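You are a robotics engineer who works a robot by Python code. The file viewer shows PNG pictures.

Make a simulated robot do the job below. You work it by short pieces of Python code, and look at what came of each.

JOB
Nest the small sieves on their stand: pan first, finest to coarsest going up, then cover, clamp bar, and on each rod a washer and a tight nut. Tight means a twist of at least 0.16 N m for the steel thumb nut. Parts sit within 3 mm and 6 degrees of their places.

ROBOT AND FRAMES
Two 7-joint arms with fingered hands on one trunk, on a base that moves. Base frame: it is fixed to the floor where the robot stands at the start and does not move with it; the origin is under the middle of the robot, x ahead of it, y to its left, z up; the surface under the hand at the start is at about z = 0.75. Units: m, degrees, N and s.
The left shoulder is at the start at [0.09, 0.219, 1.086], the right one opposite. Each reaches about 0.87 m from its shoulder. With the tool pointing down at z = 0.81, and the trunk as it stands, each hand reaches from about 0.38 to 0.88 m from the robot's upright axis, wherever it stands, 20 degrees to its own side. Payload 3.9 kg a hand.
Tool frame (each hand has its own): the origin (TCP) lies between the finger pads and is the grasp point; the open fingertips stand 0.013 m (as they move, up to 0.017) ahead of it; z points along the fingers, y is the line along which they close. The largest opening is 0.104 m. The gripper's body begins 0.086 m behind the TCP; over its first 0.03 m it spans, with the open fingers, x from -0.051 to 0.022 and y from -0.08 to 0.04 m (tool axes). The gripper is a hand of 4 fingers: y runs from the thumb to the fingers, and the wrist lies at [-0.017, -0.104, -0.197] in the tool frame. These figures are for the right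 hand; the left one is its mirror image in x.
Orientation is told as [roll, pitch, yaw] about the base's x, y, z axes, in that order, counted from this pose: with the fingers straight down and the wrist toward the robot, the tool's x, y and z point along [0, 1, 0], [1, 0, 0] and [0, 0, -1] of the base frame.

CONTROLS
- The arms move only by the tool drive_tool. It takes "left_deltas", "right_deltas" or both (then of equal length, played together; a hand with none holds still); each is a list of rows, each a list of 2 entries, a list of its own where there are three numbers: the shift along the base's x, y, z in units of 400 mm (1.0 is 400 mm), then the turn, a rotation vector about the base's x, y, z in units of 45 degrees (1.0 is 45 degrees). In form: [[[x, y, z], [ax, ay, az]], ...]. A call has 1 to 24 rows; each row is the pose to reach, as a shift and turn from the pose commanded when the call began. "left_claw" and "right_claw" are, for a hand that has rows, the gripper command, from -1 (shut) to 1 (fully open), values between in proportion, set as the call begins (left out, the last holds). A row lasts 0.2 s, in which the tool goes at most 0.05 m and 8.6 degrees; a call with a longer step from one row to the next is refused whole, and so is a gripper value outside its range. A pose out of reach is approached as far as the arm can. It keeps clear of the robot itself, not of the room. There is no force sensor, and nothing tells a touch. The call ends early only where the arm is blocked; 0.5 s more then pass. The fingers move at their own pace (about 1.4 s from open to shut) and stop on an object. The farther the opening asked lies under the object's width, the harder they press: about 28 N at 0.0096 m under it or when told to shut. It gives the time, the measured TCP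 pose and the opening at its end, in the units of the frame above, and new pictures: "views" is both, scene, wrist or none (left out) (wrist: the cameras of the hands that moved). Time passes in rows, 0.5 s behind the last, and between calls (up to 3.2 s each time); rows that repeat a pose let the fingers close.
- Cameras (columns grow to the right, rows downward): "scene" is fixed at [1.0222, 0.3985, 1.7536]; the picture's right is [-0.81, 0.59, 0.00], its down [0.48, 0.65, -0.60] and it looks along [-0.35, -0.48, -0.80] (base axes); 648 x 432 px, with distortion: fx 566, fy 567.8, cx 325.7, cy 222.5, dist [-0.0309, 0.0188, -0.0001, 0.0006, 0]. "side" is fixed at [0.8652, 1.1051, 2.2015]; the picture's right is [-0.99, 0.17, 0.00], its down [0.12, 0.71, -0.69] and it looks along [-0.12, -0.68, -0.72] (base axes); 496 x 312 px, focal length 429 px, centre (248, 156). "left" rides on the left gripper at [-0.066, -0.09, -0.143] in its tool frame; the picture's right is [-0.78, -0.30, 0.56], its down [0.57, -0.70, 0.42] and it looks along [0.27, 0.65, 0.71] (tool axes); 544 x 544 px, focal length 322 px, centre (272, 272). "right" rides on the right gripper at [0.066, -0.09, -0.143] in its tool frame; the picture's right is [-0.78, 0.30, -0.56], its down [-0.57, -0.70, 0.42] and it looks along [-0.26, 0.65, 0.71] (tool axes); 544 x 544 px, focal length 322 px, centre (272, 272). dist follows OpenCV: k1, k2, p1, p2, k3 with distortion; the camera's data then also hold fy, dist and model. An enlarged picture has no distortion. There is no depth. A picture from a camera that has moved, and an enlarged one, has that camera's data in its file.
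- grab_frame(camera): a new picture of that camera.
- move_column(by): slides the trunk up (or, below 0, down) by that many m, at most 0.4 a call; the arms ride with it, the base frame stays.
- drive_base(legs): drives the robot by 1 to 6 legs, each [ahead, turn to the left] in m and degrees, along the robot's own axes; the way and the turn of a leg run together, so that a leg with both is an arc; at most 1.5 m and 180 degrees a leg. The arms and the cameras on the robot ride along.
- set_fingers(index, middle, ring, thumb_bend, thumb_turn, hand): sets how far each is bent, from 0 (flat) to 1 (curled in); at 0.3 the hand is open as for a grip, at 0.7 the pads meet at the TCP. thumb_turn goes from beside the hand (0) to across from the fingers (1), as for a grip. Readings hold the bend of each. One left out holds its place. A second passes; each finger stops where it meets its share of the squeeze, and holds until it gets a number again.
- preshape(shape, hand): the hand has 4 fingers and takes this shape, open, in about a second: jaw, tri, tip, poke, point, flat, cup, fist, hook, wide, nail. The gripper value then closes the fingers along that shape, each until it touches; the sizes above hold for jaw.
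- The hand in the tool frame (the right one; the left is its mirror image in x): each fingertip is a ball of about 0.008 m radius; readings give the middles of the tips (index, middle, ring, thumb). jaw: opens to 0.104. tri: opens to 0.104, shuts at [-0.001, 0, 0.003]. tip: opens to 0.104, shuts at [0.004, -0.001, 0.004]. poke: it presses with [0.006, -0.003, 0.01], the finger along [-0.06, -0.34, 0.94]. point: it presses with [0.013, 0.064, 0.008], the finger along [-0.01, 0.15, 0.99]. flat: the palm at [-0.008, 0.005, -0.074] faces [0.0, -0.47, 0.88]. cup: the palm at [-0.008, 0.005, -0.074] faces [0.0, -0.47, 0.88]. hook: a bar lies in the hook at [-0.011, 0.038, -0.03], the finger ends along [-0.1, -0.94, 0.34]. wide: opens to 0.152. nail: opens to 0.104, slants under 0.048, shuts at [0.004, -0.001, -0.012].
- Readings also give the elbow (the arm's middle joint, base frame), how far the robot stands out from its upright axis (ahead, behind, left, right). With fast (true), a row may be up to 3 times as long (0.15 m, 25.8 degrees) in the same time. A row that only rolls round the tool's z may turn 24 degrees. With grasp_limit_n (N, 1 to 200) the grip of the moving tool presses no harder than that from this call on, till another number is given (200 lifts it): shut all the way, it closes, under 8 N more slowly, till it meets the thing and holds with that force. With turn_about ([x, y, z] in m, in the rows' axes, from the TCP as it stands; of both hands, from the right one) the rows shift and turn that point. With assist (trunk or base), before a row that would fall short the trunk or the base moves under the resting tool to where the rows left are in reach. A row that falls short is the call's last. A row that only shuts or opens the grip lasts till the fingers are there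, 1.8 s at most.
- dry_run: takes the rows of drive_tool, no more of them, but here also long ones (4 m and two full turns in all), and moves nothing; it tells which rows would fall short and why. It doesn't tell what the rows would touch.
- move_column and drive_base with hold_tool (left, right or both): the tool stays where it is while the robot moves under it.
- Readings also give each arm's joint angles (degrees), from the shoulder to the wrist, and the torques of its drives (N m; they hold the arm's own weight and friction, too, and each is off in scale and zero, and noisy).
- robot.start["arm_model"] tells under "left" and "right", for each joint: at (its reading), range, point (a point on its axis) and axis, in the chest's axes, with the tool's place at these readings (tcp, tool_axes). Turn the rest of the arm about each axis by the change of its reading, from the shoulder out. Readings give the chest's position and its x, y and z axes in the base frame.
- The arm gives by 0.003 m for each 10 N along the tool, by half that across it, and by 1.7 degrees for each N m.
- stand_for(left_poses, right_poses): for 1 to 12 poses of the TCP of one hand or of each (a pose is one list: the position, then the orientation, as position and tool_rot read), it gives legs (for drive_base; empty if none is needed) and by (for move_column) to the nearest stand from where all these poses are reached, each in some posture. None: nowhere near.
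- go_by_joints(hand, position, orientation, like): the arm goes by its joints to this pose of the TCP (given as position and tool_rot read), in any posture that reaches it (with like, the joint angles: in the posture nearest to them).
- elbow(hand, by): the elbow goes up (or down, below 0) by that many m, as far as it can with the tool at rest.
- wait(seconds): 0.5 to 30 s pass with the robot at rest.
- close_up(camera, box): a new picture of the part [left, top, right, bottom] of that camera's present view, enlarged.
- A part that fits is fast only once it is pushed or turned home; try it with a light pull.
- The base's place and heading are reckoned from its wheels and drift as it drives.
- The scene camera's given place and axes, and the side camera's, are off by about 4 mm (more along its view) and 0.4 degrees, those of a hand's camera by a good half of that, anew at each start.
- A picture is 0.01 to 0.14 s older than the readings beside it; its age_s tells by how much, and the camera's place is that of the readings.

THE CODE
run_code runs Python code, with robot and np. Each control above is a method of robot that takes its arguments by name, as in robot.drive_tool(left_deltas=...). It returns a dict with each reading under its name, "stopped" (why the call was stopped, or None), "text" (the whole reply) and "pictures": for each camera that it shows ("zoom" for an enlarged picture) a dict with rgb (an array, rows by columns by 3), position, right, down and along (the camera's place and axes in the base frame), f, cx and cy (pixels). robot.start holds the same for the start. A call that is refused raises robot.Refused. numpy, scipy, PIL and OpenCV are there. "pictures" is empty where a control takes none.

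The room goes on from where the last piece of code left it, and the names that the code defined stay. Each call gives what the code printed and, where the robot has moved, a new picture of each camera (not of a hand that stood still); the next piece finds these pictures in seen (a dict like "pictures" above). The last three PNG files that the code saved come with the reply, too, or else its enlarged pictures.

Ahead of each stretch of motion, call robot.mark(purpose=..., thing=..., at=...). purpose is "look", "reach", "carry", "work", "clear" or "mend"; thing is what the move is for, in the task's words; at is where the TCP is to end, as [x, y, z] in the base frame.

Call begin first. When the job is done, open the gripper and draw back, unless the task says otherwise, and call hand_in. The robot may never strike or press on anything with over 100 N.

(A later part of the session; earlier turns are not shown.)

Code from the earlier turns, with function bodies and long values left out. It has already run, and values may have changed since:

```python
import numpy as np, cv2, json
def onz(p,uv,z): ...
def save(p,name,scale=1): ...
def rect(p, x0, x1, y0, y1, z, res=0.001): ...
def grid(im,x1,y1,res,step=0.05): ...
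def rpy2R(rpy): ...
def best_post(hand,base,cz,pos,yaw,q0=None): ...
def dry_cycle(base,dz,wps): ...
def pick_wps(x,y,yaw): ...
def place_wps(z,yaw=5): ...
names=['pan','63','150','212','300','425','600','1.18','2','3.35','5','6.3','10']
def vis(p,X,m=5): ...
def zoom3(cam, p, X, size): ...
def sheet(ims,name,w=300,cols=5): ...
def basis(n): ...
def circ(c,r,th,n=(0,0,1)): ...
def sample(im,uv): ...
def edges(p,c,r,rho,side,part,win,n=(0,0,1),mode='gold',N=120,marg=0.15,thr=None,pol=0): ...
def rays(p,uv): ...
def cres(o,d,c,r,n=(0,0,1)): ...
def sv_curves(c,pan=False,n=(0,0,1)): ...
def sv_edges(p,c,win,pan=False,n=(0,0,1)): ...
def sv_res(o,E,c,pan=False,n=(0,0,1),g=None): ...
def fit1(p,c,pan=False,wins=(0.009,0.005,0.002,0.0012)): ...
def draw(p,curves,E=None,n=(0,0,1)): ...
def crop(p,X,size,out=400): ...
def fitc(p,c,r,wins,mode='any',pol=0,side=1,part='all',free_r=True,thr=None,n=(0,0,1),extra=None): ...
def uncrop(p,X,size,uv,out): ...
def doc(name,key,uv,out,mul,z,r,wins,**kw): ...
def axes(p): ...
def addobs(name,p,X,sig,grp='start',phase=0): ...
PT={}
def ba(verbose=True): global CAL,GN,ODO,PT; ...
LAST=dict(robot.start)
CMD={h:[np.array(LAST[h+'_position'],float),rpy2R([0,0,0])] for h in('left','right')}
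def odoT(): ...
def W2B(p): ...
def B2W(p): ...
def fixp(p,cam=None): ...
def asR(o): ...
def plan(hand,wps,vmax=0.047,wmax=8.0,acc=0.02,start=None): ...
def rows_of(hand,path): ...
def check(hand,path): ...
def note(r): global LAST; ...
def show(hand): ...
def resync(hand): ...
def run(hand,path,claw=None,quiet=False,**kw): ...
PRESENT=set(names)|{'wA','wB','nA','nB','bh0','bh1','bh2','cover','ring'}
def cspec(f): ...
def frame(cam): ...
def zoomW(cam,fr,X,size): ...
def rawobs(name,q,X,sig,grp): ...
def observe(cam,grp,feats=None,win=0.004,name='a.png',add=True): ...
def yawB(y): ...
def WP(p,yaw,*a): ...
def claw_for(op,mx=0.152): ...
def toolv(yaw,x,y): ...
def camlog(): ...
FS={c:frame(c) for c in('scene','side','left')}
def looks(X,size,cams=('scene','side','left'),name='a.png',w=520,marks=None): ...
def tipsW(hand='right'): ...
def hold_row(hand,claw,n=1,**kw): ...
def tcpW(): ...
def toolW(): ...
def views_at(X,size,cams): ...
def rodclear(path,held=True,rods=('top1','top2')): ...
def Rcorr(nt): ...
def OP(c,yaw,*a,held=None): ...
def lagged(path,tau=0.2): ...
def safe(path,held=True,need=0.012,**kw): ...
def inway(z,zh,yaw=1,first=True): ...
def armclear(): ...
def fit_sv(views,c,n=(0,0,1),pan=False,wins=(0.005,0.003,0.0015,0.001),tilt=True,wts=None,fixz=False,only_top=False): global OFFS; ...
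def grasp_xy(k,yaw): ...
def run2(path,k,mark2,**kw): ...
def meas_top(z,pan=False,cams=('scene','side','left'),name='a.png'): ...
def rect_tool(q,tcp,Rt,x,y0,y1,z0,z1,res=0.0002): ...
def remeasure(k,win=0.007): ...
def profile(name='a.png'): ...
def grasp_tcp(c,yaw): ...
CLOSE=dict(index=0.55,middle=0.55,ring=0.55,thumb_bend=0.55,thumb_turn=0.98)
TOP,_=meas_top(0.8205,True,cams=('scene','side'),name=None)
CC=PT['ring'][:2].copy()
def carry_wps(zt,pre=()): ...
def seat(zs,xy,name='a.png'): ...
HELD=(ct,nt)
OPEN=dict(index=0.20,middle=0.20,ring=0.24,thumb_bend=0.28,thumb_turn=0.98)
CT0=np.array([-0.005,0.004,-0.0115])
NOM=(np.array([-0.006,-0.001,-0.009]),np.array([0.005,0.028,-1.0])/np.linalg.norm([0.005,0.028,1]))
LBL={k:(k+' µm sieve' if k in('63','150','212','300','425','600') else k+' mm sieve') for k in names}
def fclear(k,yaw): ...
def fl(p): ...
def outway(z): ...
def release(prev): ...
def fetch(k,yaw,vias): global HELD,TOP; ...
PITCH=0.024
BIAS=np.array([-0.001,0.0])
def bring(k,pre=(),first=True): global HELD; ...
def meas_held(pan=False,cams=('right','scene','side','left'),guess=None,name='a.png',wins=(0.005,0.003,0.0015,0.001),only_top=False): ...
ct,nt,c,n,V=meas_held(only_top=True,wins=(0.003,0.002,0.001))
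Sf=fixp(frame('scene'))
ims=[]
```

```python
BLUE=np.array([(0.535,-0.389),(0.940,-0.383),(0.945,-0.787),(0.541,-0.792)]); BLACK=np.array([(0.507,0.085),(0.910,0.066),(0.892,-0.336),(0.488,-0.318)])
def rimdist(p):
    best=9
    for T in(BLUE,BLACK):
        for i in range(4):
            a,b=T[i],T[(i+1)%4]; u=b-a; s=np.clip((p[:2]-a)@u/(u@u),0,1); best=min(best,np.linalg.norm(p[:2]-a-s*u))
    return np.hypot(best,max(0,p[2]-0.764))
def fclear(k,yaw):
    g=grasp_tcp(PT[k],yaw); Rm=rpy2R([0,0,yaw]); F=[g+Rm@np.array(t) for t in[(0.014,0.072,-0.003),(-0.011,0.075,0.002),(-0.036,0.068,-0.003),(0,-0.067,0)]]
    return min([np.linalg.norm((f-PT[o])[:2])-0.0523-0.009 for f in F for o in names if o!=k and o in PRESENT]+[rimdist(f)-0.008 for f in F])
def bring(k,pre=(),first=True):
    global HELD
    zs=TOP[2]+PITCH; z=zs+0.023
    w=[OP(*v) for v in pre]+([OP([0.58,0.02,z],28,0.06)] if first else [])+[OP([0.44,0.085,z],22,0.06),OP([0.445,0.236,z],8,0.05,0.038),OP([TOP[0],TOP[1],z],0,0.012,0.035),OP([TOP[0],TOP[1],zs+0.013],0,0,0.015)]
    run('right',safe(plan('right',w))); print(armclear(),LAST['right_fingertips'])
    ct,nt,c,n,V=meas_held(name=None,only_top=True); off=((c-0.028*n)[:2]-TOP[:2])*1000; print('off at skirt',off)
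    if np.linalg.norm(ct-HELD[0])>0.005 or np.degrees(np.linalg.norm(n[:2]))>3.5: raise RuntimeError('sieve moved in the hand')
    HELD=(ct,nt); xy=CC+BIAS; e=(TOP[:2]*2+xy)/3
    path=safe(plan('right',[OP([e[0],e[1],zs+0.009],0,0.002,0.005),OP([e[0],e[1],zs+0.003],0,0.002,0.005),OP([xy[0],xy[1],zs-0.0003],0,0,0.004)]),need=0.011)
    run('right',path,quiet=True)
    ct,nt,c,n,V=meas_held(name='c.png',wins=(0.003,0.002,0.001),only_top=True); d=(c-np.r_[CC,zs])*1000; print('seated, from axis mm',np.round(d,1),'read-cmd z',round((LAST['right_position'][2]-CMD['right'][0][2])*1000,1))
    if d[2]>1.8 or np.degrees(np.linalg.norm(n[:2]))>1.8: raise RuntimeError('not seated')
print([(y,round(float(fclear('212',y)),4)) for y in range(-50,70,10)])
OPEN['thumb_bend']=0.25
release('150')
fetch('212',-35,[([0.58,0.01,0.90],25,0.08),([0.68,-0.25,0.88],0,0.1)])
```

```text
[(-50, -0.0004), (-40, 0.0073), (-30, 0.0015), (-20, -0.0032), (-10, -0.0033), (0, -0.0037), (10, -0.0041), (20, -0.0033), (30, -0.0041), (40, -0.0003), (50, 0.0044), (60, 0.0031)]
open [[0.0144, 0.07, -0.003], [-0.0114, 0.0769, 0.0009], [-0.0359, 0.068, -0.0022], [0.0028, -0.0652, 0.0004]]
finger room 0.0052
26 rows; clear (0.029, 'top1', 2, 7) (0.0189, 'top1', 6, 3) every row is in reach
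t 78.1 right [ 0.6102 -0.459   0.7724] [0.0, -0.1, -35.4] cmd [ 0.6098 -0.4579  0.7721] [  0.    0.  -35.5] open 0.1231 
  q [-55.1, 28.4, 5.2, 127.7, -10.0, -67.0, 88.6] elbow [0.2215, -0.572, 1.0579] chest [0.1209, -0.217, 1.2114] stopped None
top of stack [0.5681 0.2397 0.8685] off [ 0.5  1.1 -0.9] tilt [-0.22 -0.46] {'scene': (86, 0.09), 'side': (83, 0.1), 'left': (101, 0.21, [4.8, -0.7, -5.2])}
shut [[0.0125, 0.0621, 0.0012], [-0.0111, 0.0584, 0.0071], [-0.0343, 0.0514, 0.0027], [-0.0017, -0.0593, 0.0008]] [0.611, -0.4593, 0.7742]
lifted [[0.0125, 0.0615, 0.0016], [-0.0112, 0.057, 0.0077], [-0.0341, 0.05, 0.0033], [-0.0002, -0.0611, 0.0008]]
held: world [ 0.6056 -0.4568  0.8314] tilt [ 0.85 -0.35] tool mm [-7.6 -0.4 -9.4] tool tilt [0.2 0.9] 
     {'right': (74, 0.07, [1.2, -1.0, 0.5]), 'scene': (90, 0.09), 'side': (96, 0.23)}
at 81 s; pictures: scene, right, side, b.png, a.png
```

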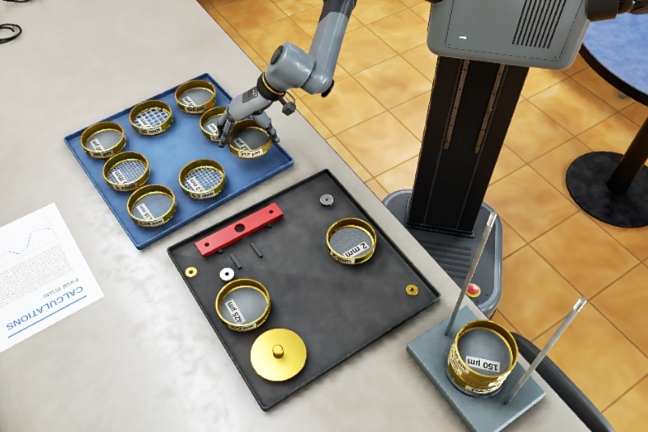

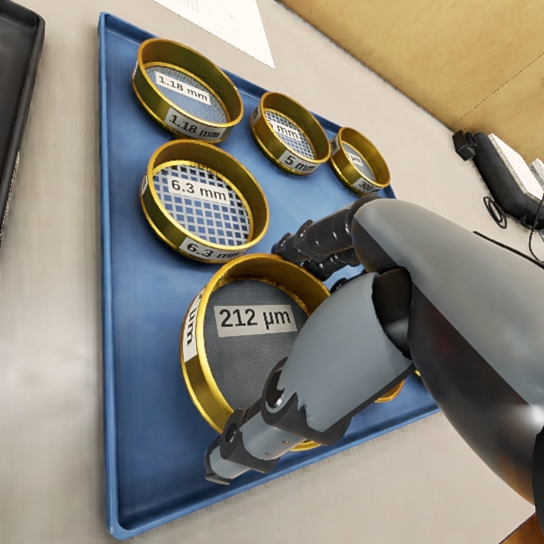

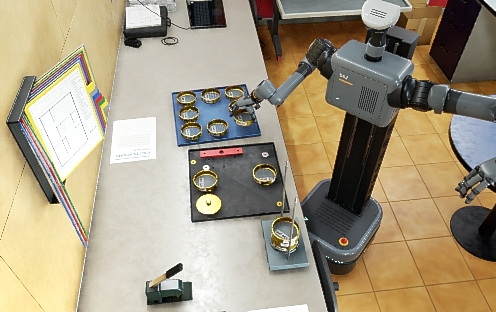

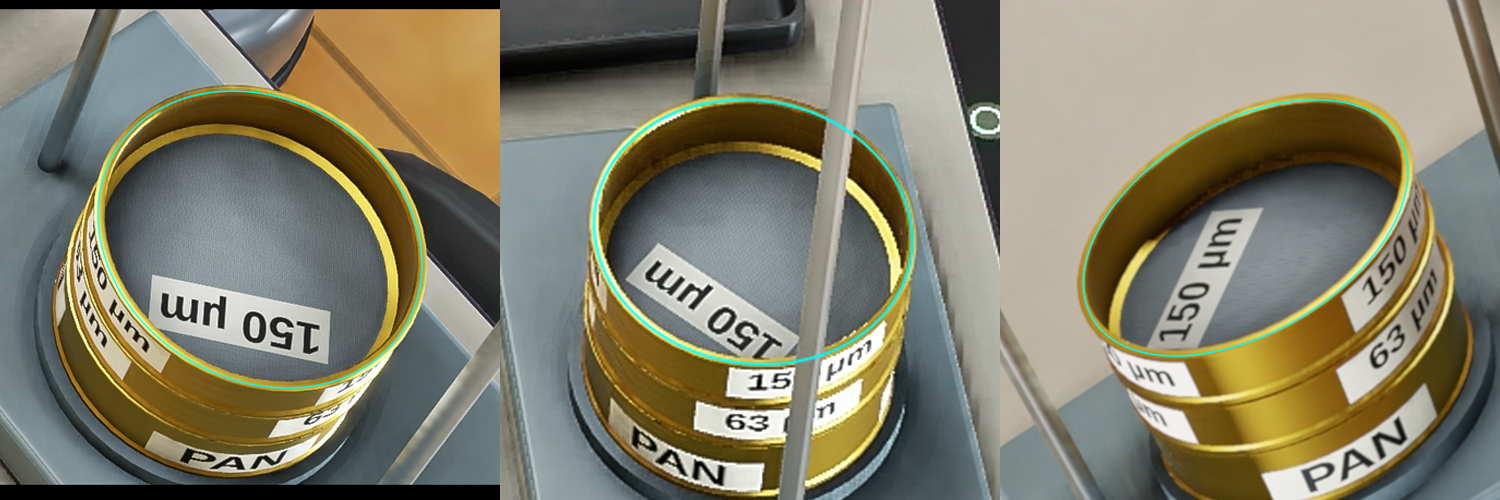

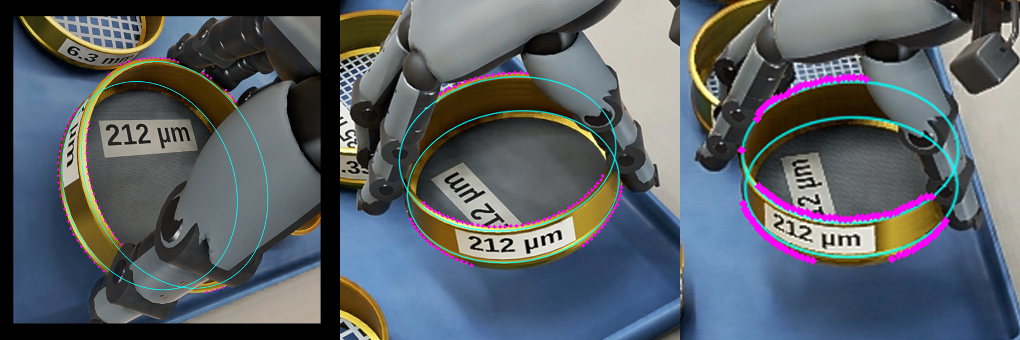

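```python
BIAS=np.array([-0.001,-0.0006])
import re
def fetch(k,yaw,vias):
    global HELD,TOP
    z=tcpW()[2]+0.040; g=grasp_tcp(PT[k],yaw); print('finger room',round(fclear(k,yaw),4))
    w=outway(z)+[WP(*v) for v in vias]+[WP([g[0],g[1],0.845],yaw,0.025),WP([g[0],g[1],0.80],yaw,0.002,0.03),WP(g,yaw,0,0.012)]
    path=safe(plan('right',w),held=False)
    robot.mark(purpose='reach',thing=LBL[k],at=fl(g))
    run('right',path)
    TOP,nn=meas_top(TOP[2]+PITCH,name='b.png')
    if LAST['right_position'][2]-CMD['right'][0][2]>0.0038: raise RuntimeError('hand rests on something')
    grip(k,yaw)
def grip(k,yaw):
    global HELD
    g=tcpW()
    r=note(robot.set_fingers(hand='right',**CLOSE)); print('shut',r['right_fingertips'],r['right_position'])
    if r['right_fingertips'][3][1]<-0.0645 or r['right_position'][2]-CMD['right'][0][2]>0.0045: raise RuntimeError('odd grip')
    robot.mark(purpose='carry',thing=LBL[k],at=fl([CC[0],CC[1],TOP[2]+0.015]))
    r=run('right',plan('right',[WP(g+[0,0,0.05],yaw,0,0.02)]),quiet=True); print('lifted',r['right_fingertips'])
    PRESENT.discard(k)
    ct,nt,c,n,V=meas_held(cams=('right','scene','side'),guess=NOM,wins=(0.006,0.004,0.002,0.001)); HELD=(ct,nt)
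    if np.linalg.norm(ct-NOM[0])>0.006 or np.degrees(np.linalg.norm(nt[:2]))>6: raise RuntimeError('odd hold')
print([(y,round(float(fclear('300',y)),4)) for y in range(-50,-20,4)])
bring('212',[([0.68,-0.25,0.885],0,0.1)])
release('212')
fetch('300',-38,[([0.58,0.01,0.92],25,0.08),([0.75,-0.33,0.89],-5,0.1)])
```

```text
[(-50, 0.0068), (-46, 0.0077), (-42, 0.0072), (-38, 0.0058), (-34, 0.0048), (-30, 0.0042), (-26, 0.0038), (-22, 0.0035)]
23 rows; clear (0.0206, 'top2', 22, 15) (0.02, 'top1', 18, 3) every row is in reach
t 85.7 right [0.5749 0.2405 0.8966] [0.1, -0.7, -0.7] cmd [0.5747 0.2407 0.8962] [ 0.2 -0.9 -0.5] open 0.082 
  q [56.8, 1.8, -54.9, 63.0, 10.4, -99.8, 99.4] elbow [0.4745, -0.1219, 1.0621] chest [0.1213, -0.2167, 1.2113] stopped None
[np.float64(0.1), np.float64(0.14)] [[0.0113, 0.0553, 0.0027], [-0.0104, 0.0496, 0.0084], [-0.0329, 0.0419, 0.0049], [0.0003, -0.0404, 0.005]]
held: world [0.5651 0.2478 0.9168] tilt [-0.03  6.77] tool mm [  0.5  -3.2 -20.6] tool tilt [7.  0.9] 
     {'right': (3, 0.02, [0.1, -0.3, 0.3]), 'scene': (1, 0.02), 'side': (1, 0.09), 'left': (0, None, [0.0, 0.0, 0.0])}
off at skirt [-2.923   4.7302]
Traceback (most recent call last):
  File "code50", line 25, in <module>
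    bring('212',[([0.68,-0.25,0.885],0,0.1)])
    ~~~~~^^^^^^^^^^^^^^^^^^^^^^^^^^^^^^^^^^^^
  File "code49", line 18, in bring
    if np.linalg.norm(ct-HELD[0])>0.005 or np.degrees(np.linalg.norm(n[:2]))>3.5: raise RuntimeError('sieve moved in the hand')
                                                                                  ^^^^^^^^^^^^^^^^^^^^^^^^^^^^^^^^^^^^^^^^^^^^^
RuntimeError: sieve moved in the hand
at 86 s; pictures: scene, right, side, 457_zoom.png, 458_zoom.png, 460_zoom.png
```

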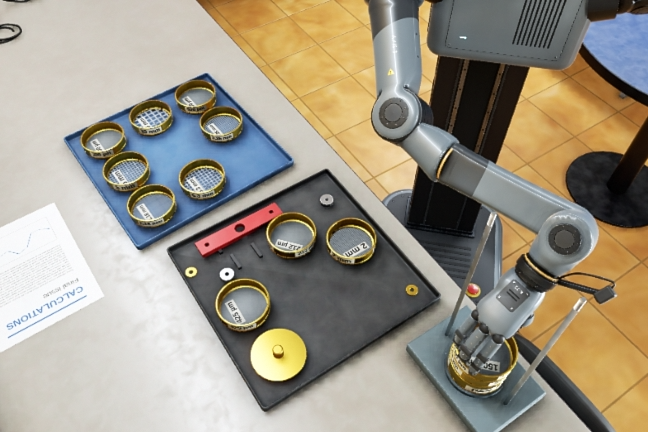

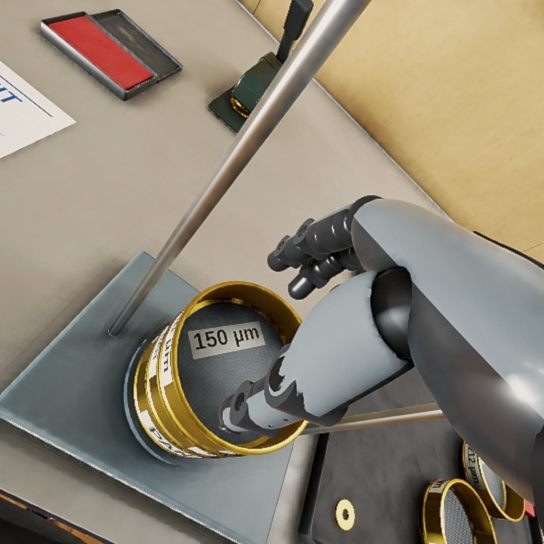

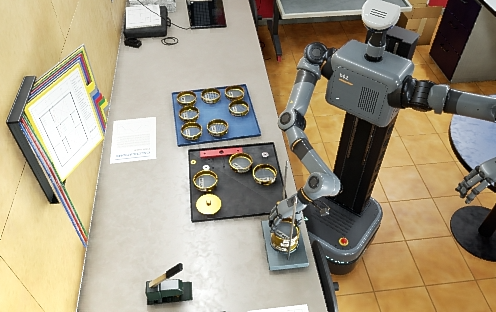

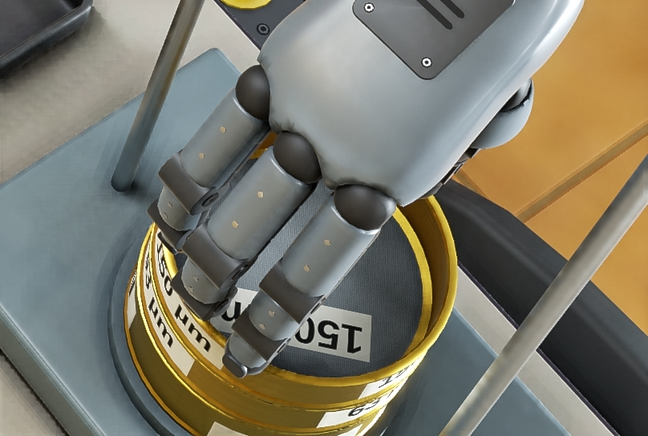

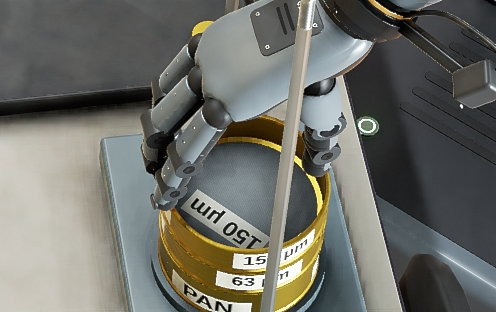

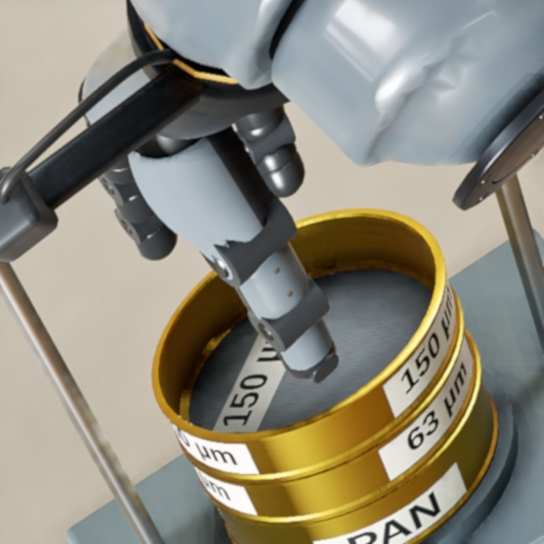

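```python
X=onz(Sf,(291,231),0.7836); PT212=PT['212'].copy()
V=views_at(X-[0,0,0.01],0.09,('scene','side'))
c,n,EE,info=fit_sv(V,X,(0,0,1),False,(0.008,0.004,0.002,0.001)); print(c,np.degrees(n[:2]),info)
sheet([draw(V[k],sv_curves(c,False,n),EE[k],n) for k in V],'b.png',700,2)
N212=c.copy()
observe('scene','x',feats=['2','425','bh0','bh1','bh2','nA','nB','wA','wB','cover','6.3'],add=False,name='a.png')
t,_=meas_top(TOP[2],name=None,cams=('scene','side','left','right'))
```

```text
[ 0.6642 -0.2036  0.7838] [-0.2918 -0.3487] {'scene': (103, 0.11), 'side': (111, 0.13)}
  2      [-0.2 -0. ] [61, 19, 40] 0.21
  425    [0.1 0.1] [62, 16, 28] 0.14
  bh0    [-0.2  0.1] [72] 0.04
  bh1    [-0.1  0.1] [72] 0.02
  bh2    [-0.1  0.1] [72] 0.07
  nA     [-0.1  0.2] [72, 72] 0.08
  nB     [-0.1  0. ] [72, 72] 0.10
  wA     [-0.1  0. ] [72, 72] 0.03
  wB     [-0.1  0.1] [72, 72] 0.09
  6.3    [-0.   0.1] [61, 26, 22] 0.26
top of stack [0.5681 0.2395 0.8684] off [ 0.5  0.9 -0.1] tilt [-0.01 -0.22] {'scene': (44, 0.08), 'side': (50, 0.05), 'left': (88, 0.12, [3.2, -0.1, -3.8]), 'right': (76, 0.05, [1.0, -0.8, -0.4])}
at 86 s; pictures: b.png, a.png
```

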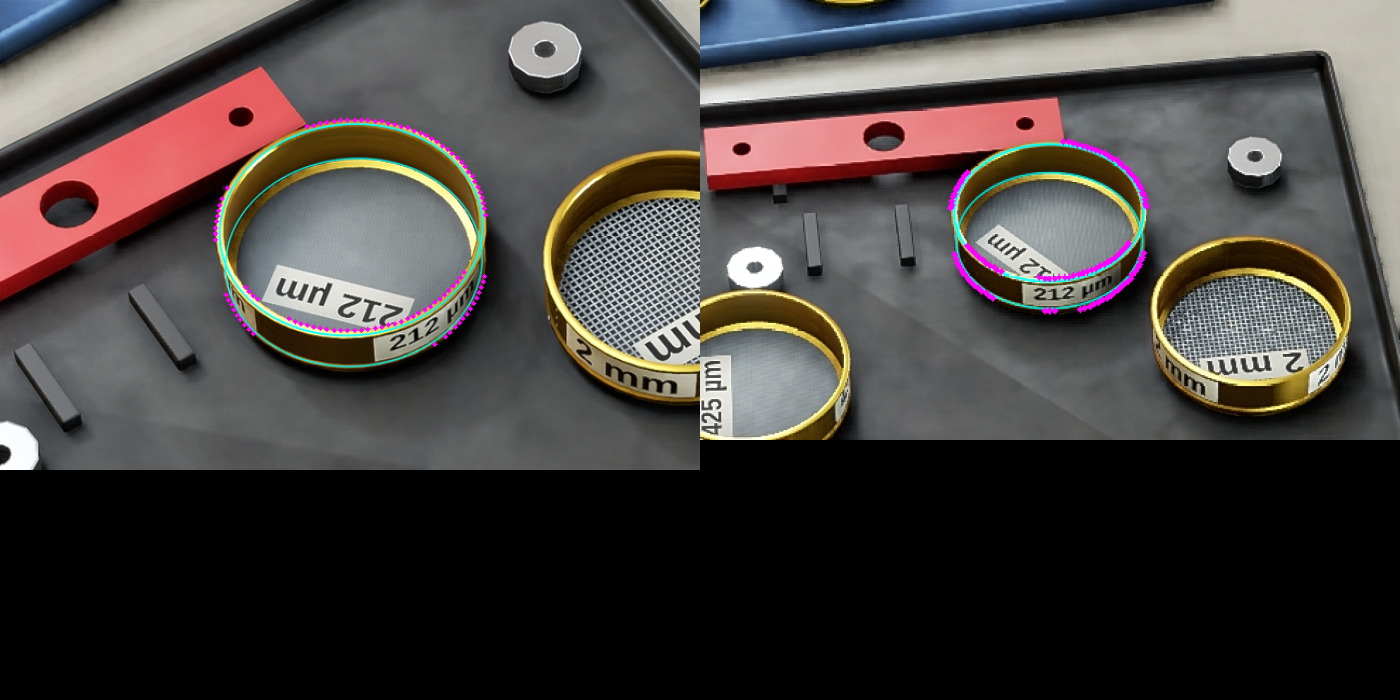

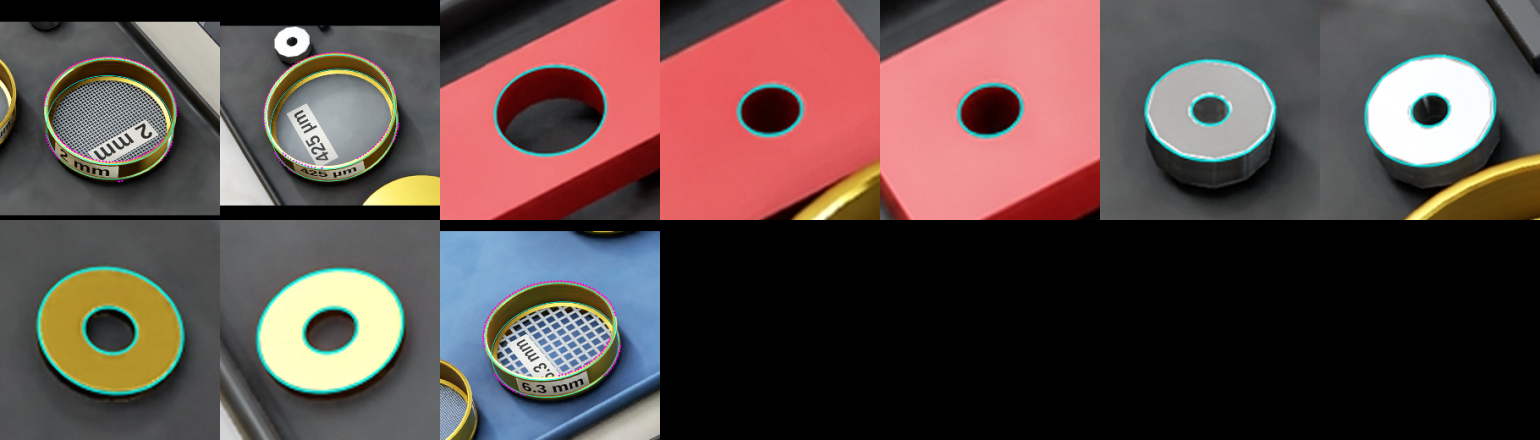

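```python
PTcal212=PT['212'].copy()
def grasp_of(k): return N212 if k=='212' else PT[k]
g=grasp_tcp(N212,32)
robot.mark(purpose='mend',thing='212 µm sieve, slipped onto the black tray',at=fl(g))
OPEN['thumb_bend']=0.28
note(robot.preshape(shape='jaw',hand='right'))
r=note(robot.set_fingers(hand='right',**OPEN)); print(r['right_fingertips'])
z=tcpW()[2]+0.005
w=outway(z)[1:]+[WP([0.58,-0.02,0.88],30,0.08),WP([g[0],g[1],0.845],32,0.025),WP([g[0],g[1],0.80],32,0.002,0.03),WP(g,32,0,0.012)]
r=run('right',safe(plan('right',w),held=False)); print(r['right_fingertips'])
r=hold_row('right',-1,n=4,grasp_limit_n=200); print(r['right_fingertips'],r['right_bend'])
def span(ct):
    T=np.array(LAST['right_fingertips']); d=np.hypot(T[:,0]-ct[0],T[:,1]-ct[1])*1000; print('tips from centre',np.round(d,1),'span',round(d[1]+d[3],1),'opening',LAST['right_opening']); return d
ct,nt,c,n,V=meas_held(cams=('right','scene','side'),guess=(CT0,NOM[1]),wins=(0.006,0.004,0.002,0.001)); span(ct)
```

```text
[[0.0131, 0.0678, -0.0026], [-0.0111, 0.0759, 0.0022], [-0.0358, 0.0684, -0.0019], [0.002, -0.0623, 0.002]]
19 rows; clear (0.0304, 'top1', 1, 7) (0.0189, 'top1', 5, 3) every row is in reach
t 92.3 right [ 0.6593 -0.2094  0.7724] [-0.1, 0.2, 31.4] cmd [ 0.6599 -0.209   0.7723] [ 0.   0.  31.5] open 0.1188 
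  q [-18.5, 78.3, -33.9, 122.5, 1.0, -41.6, 83.9] elbow [0.4819, -0.5657, 1.1401] chest [0.1217, -0.2156, 1.2126] stopped None
[[0.0142, 0.071, -0.0034], [-0.0111, 0.0759, 0.0022], [-0.0358, 0.0684, -0.0019], [0.002, -0.0623, 0.002]]
t 93.8 right [ 0.6582 -0.2095  0.7748] [-0.2, -0.3, 31.3] cmd [ 0.6599 -0.209   0.7723] [ 0.   0.  31.5] open 0.0951 
  q [-18.9, 78.3, -33.6, 122.6, 0.4, -41.5, 84.2] elbow [0.4839, -0.5658, 1.1402] chest [0.1211, -0.2169, 1.2126] stopped None
[[0.0132, 0.0612, 0.0014], [-0.0109, 0.0589, 0.0039], [-0.0343, 0.0531, 0.0], [0.0004, -0.0562, 0.0021]] [0.28, 0.31, 0.35, 0.4, 0.98]
held: world [ 0.6629 -0.2072  0.7842] tilt [0.34 0.04] tool mm [ -7.3   1.  -11.9] tool tilt [-0.1  0.3] 
     {'right': (54, 0.07, [1.3, -0.7, -2.0]), 'scene': (52, 0.11), 'side': (67, 0.17)}
tips from centre [63.6 58.  58.6 57.8] span 115.7 opening 0.0951
at 94 s; pictures: scene, right, side, a.png
```

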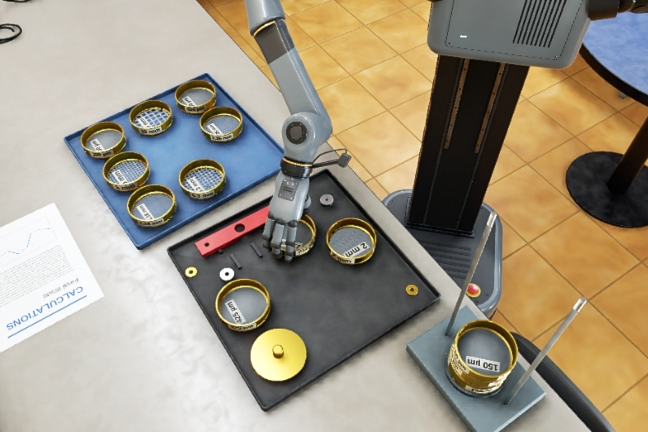

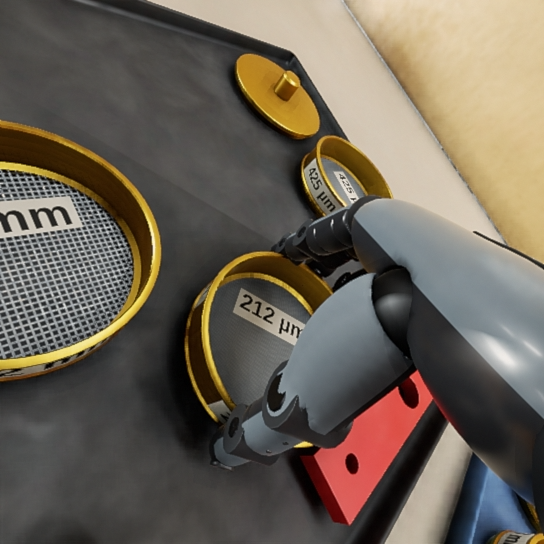

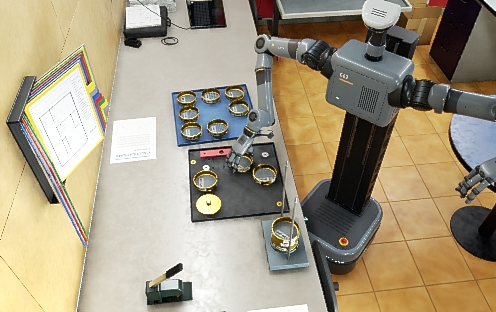

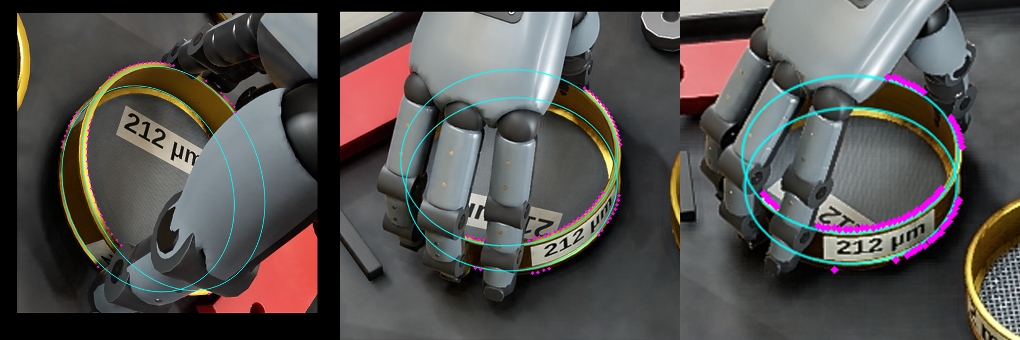

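```python
robot.mark(purpose='carry',thing=LBL['212'],at=fl([CC[0],CC[1],TOP[2]+0.015]))
r=run('right',plan('right',[WP(g+[0,0,0.016],32,0,0.006)]),quiet=True); print(r['clock'],r['right_fingertips'])
ct,nt,c,n,V=meas_held(cams=('right','scene','side'),guess=(ct,nt),wins=(0.006,0.004,0.002,0.001),name='b.png'); span(ct)
def incam(guess):
    """held sieve as the hand camera alone sees it, in that camera's own axes (free of arm noise)"""
    c0=tcpW()+toolW()@guess[0]; q=zoomW('right',frame('right'),c0-[0,0,0.012],0.07)
    c,n,EE,info=fit_sv({'right':q},c0,toolW()@guess[1],False,(0.004,0.002,0.001),only_top=True)
    A=axes(q); At=toolW().T@A; v=A.T@(c-q['position']); print('in camera',np.round(v*1000,2),np.round(np.degrees(A.T@n),1),info); return v
v1=incam((ct,nt))
if ct[2]<-0.006:
    r=run('right',plan('right',[WP(g+[0,0,0.035],32,0,0.005)]),quiet=True); print(r['clock'],r['right_fingertips'])
    ct,nt,c,n,V=meas_held(cams=('right','scene','side'),guess=(ct,nt),wins=(0.006,0.004,0.002,0.001)); span(ct); v2=incam((ct,nt))
```

```text
94.9 [[0.0123, 0.0593, 0.0028], [-0.0109, 0.0589, 0.0039], [-0.0343, 0.053, 0.0014], [0.0012, -0.053, 0.0022]]
held: world [ 0.6648 -0.2064  0.7952] tilt [2.49 3.06] tool mm [-7.7  3.  -6.8] tool tilt [1.3 3.7] 
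     {'right': (44, 0.03, [0.7, -0.6, -0.6]), 'scene': (46, 0.18), 'side': (72, 0.21)}
tips from centre [59.7 55.9 56.6 56.7] span 112.7 opening 0.0937
in camera [  9.49  35.98 178.01] [ 32.  -27.2 -39. ] {'right': (38, 0.03)}
95.9 [[0.0117, 0.0578, 0.0032], [-0.0103, 0.06, 0.0038], [-0.0343, 0.0536, 0.0007], [0.0012, -0.053, 0.0022]]
held: world [ 0.6656 -0.2069  0.8145] tilt [2.74 2.52] tool mm [-8.5  3.4 -7.1] tool tilt [0.7 3.7] 
     {'right': (55, 0.06, [1.1, 0.9, 0.3]), 'scene': (54, 0.13), 'side': (75, 0.32)}
tips from centre [58.  56.6 56.4 57.3] span 113.9 opening 0.092
in camera [  9.64  36.15 179.5 ] [ 32.4 -26.4 -39.2] {'right': (38, 0.04)}
at 96 s; pictures: scene, right, side, b.png, a.png
```

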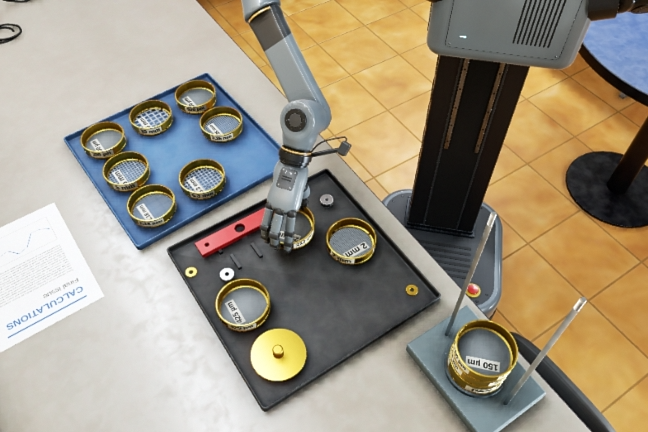

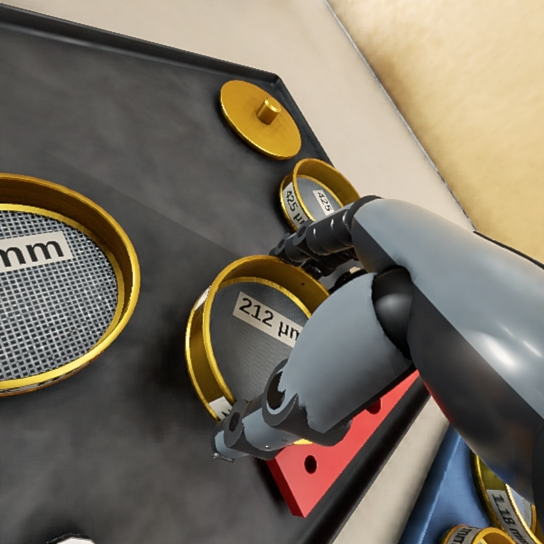

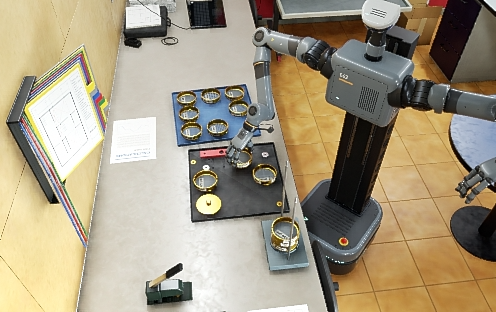

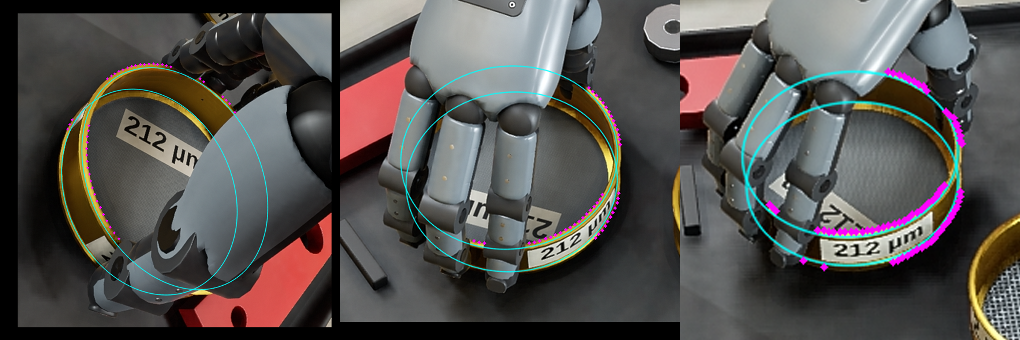

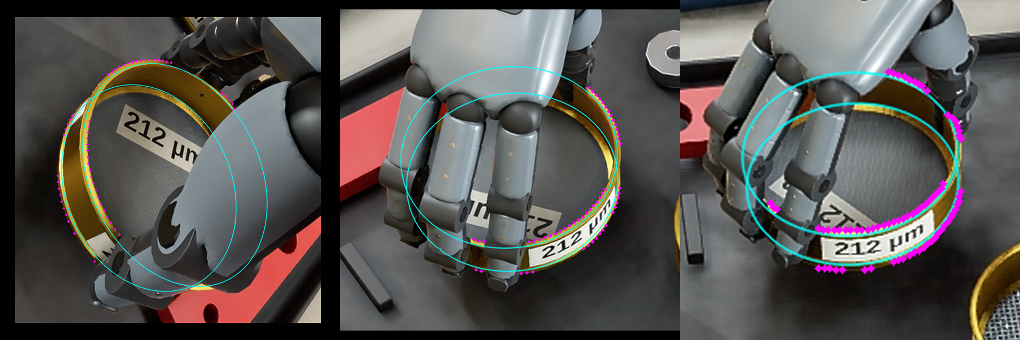

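```python
HELD=(ct,nt); PRESENT.discard('212')
bring('212',[([c[0],c[1],0.87],32,0.03)]); span(HELD[0]); v3=incam(HELD)
```

```text
19 rows; clear (0.0206, 'top2', 18, 15) (0.0208, 'top2', 22, 15) every row is in reach
t 100.2 right [0.5712 0.2405 0.8986] [0.7, -3.9, -0.3] cmd [0.5711 0.2417 0.8983] [ 0.7 -3.7 -0.6] open 0.0919 
  q [56.4, 1.7, -56.7, 64.0, 7.9, -100.2, 100.6] elbow [0.471, -0.1252, 1.057] chest [0.12, -0.2158, 1.2105] stopped None
[np.float64(0.111), np.float64(0.151)] [[0.0115, 0.057, 0.0033], [-0.0111, 0.059, 0.0044], [-0.0332, 0.0538, 0.0005], [-0.0001, -0.0536, 0.0032]]
held: world [0.5689 0.2391 0.9037] tilt [1.54 3.51] tool mm [-9.2  4.1 -5.2] tool tilt [4.2 5.2] 
     {'right': (46, 0.07, [-0.6, -0.9, 0.1]), 'scene': (38, 0.13), 'side': (34, 0.08), 'left': (57, 0.13, [0.6, 0.0, -1.6])}
off at skirt [ 0.0195 -2.347 ]
Traceback (most recent call last):
  File "code54", line 3, in <module>
    bring('212',[([c[0],c[1],0.87],32,0.03)]); span(HELD[0]); v3=incam(HELD)
    ~~~~~^^^^^^^^^^^^^^^^^^^^^^^^^^^^^^^^^^^^
  File "code49", line 18, in bring
    if np.linalg.norm(ct-HELD[0])>0.005 or np.degrees(np.linalg.norm(n[:2]))>3.5: raise RuntimeError('sieve moved in the hand')
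                                                                                  ^^^^^^^^^^^^^^^^^^^^^^^^^^^^^^^^^^^^^^^^^^^^^
RuntimeError: sieve moved in the hand
at 100 s; pictures: scene, right, side, 511_zoom.png, 512_zoom.png, 514_zoom.png
```

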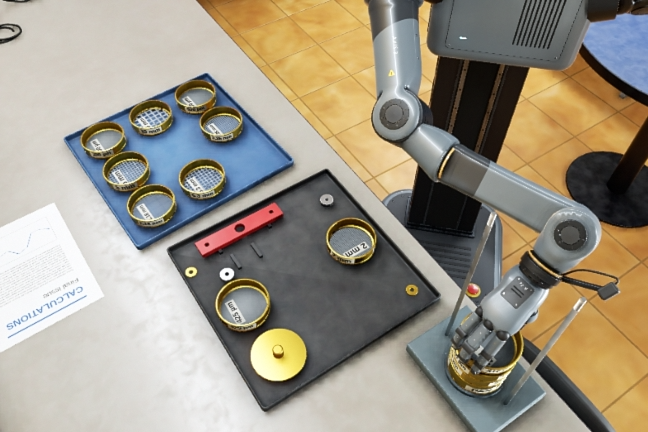

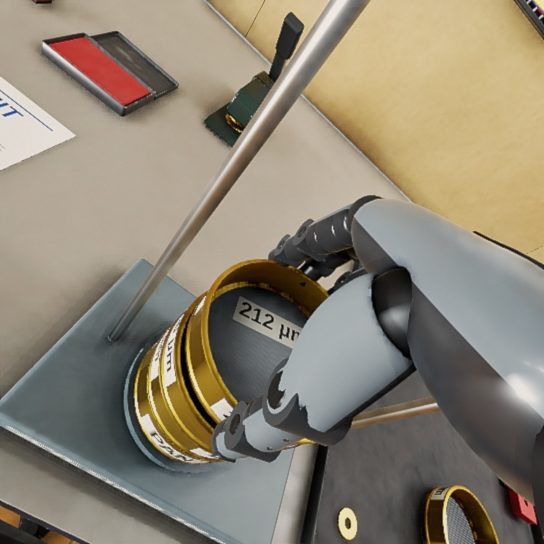

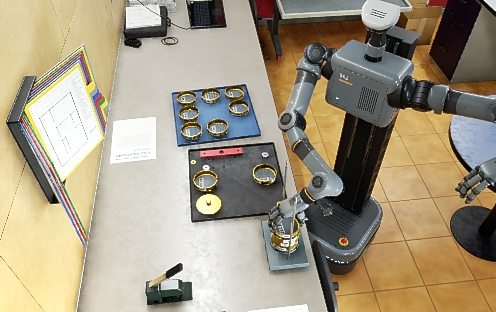

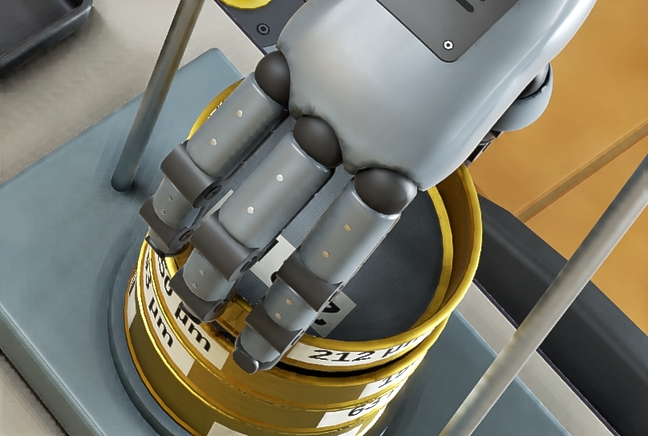

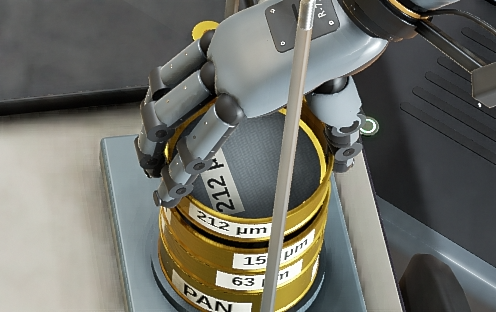

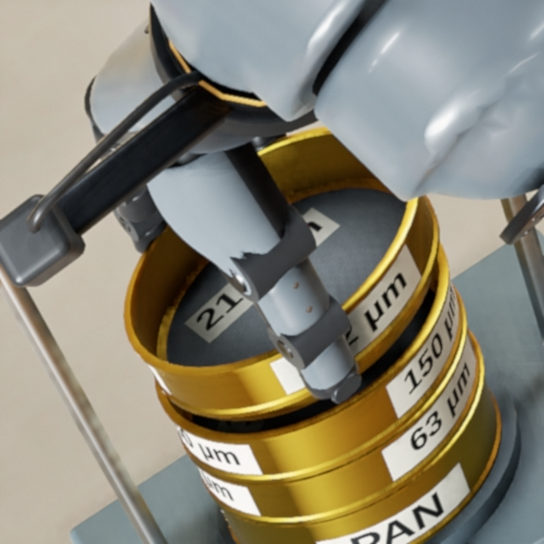

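```python
def seat2(held):
    global HELD
    HELD=held; zs=TOP[2]+PITCH; xy=CC+BIAS; e=(TOP[:2]*2+xy)/3
    path=safe(plan('right',[OP([e[0],e[1],zs+0.009],0,0.002,0.005),OP([e[0],e[1],zs+0.003],0,0.002,0.005),OP([xy[0],xy[1],zs-0.0003],0,0,0.004)]),need=0.011)
    run('right',path,quiet=True)
    ct,nt,c,n,V=meas_held(name='c.png',wins=(0.003,0.002,0.001),only_top=True); d=(c-np.r_[CC,zs])*1000; print('seated, from axis mm',np.round(d,1),'read-cmd z',round((LAST['right_position'][2]-CMD['right'][0][2])*1000,1))
    if d[2]>1.8 or np.degrees(np.linalg.norm(n[:2]))>1.8: raise RuntimeError('not seated')
ct,nt,c,n,V=meas_held(name='a.png',only_top=True,wins=(0.007,0.004,0.002,0.001)); span(ct); incam((ct,nt))
seat2((ct,nt)); incam(HELD)
```

```text
held: world [0.5689 0.2391 0.9037] tilt [1.54 3.51] tool mm [-9.2  4.1 -5.2] tool tilt [4.2 5.2] 
     {'right': (46, 0.07, [-0.6, -0.9, 0.1]), 'scene': (38, 0.13), 'side': (34, 0.08), 'left': (58, 0.12, [0.6, 0.0, -1.6])}
tips from centre [56.8 54.9 55.2 58.4] span 113.3 opening 0.0919
in camera [  9.79  36.97 179.36] [ 29.9 -29.6 -38.8] {'right': (44, 0.05)}
7 rows; clear (0.021, 'top1', 6, 15) (0.0211, 'top1', 10, 15) every row is in reach
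held: world [0.5666 0.2386 0.8925] tilt [ 0.03 -0.33] tool mm [-8.6  4.2 -5.4] tool tilt [3.9 5.2] 
     {'right': (45, 0.09, [-0.9, -1.0, -0.3]), 'scene': (32, 0.09), 'side': (43, 0.14), 'left': (74, 0.22, [1.6, 0.1, -2.3])}
seated, from axis mm [-1.  -0.1 -0. ] read-cmd z 1.6
in camera [  9.35  36.74 181.87] [ 30.3 -29.1 -38.9] {'right': (47, 0.06)}
at 102 s; pictures: scene, right, side, a.png, c.png
```

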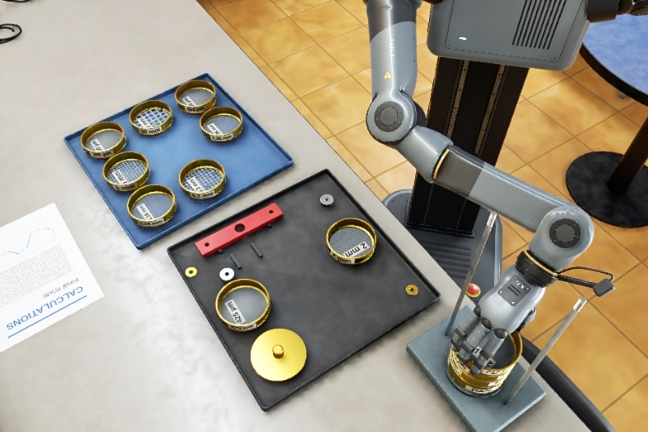

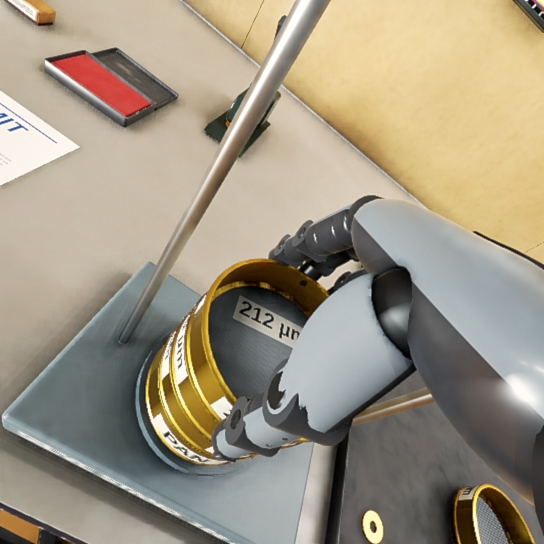

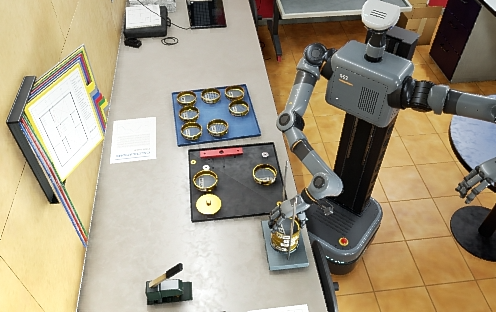

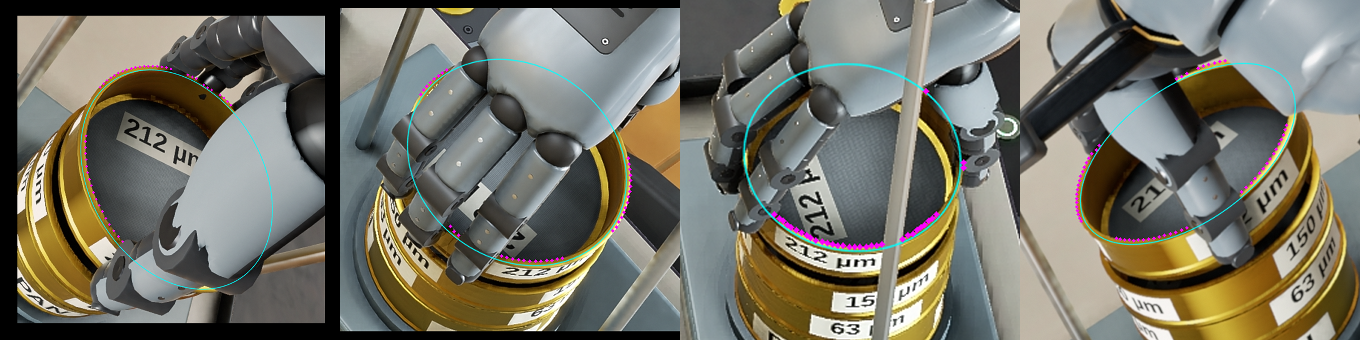

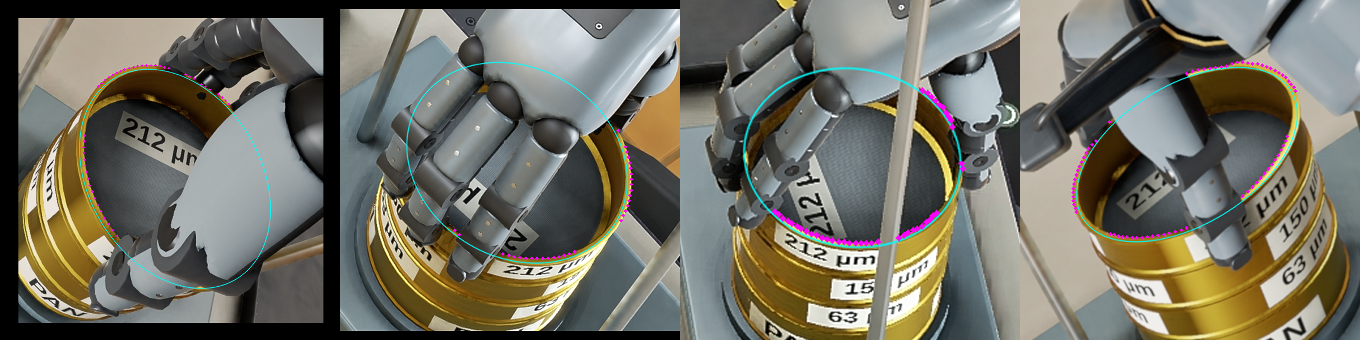

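```python
def EH(th,depth=0.0105,x0=-0.001):
    t=np.radians(th); n=np.array([0,np.sin(t),-np.cos(t)]); e=np.array([0,np.cos(t),np.sin(t)])
    return (np.array([x0,0,0.0035])+0.0495*e+depth*n, n)
OPEN['thumb_bend']=0.24
release('212')
z=tcpW()[2]+0.036; H0=EH(8); c3=PT['300']
w=outway(z)+[WP([0.58,0.01,0.92],25,0.08),WP([0.73,-0.33,0.89],-5,0.1),OP(c3+[0,0,0.085],-38,held=H0)]
path=safe(plan('right',w),held=False)
robot.mark(purpose='reach',thing=LBL['300'],at=[float(v) for v in OP(c3,-38,held=H0)[0]])
run('right',path)
TOP,nn=meas_top(TOP[2]+PITCH,name='b.png')
r=note(robot.preshape(shape='tri',hand='right')); print(r['right_fingertips'],r['right_bend'])
looks(tcpW()+[0,0,0.01],0.11,cams=('scene','side','right'),marks=tipsW());
```

```text
open [[0.0139, 0.0725, -0.0034], [-0.0114, 0.0762, 0.0], [-0.0354, 0.0678, -0.0028], [0.003, -0.0667, -0.0013]]
28 rows; clear (0.0249, 'top1', 0, 8) (0.0191, 'top1', 6, 3) every row is in reach
t 109.9 right [ 0.8288 -0.6885  0.8634] [0.2, -8.1, -38.7] cmd [ 0.8293 -0.6866  0.8615] [  0.   -8.  -38.5] open 0.1246 
  q [6.3, 115.2, -88.8, 83.7, -0.9, -13.0, 170.8] elbow [0.5024, -0.5413, 1.3073] chest [0.1218, -0.2176, 1.2106] stopped None
top of stack [0.5687 0.2391 0.8927] off [1.1 0.4 0.2] tilt [-0.25 -0.37] {'scene': (78, 0.11), 'side': (82, 0.09), 'left': (100, 0.17, [5.2, -1.1, -5.9])}
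[[0.0125, 0.0587, 0.0014], [-0.0106, 0.0593, 0.0037], [-0.0308, -0.0078, -0.0513], [-0.0005, -0.0601, 0.0011]] [0.32, 0.3, 0.93, 0.29, 0.97]
at 111 s; pictures: scene, right, side, b.png, a.png
```

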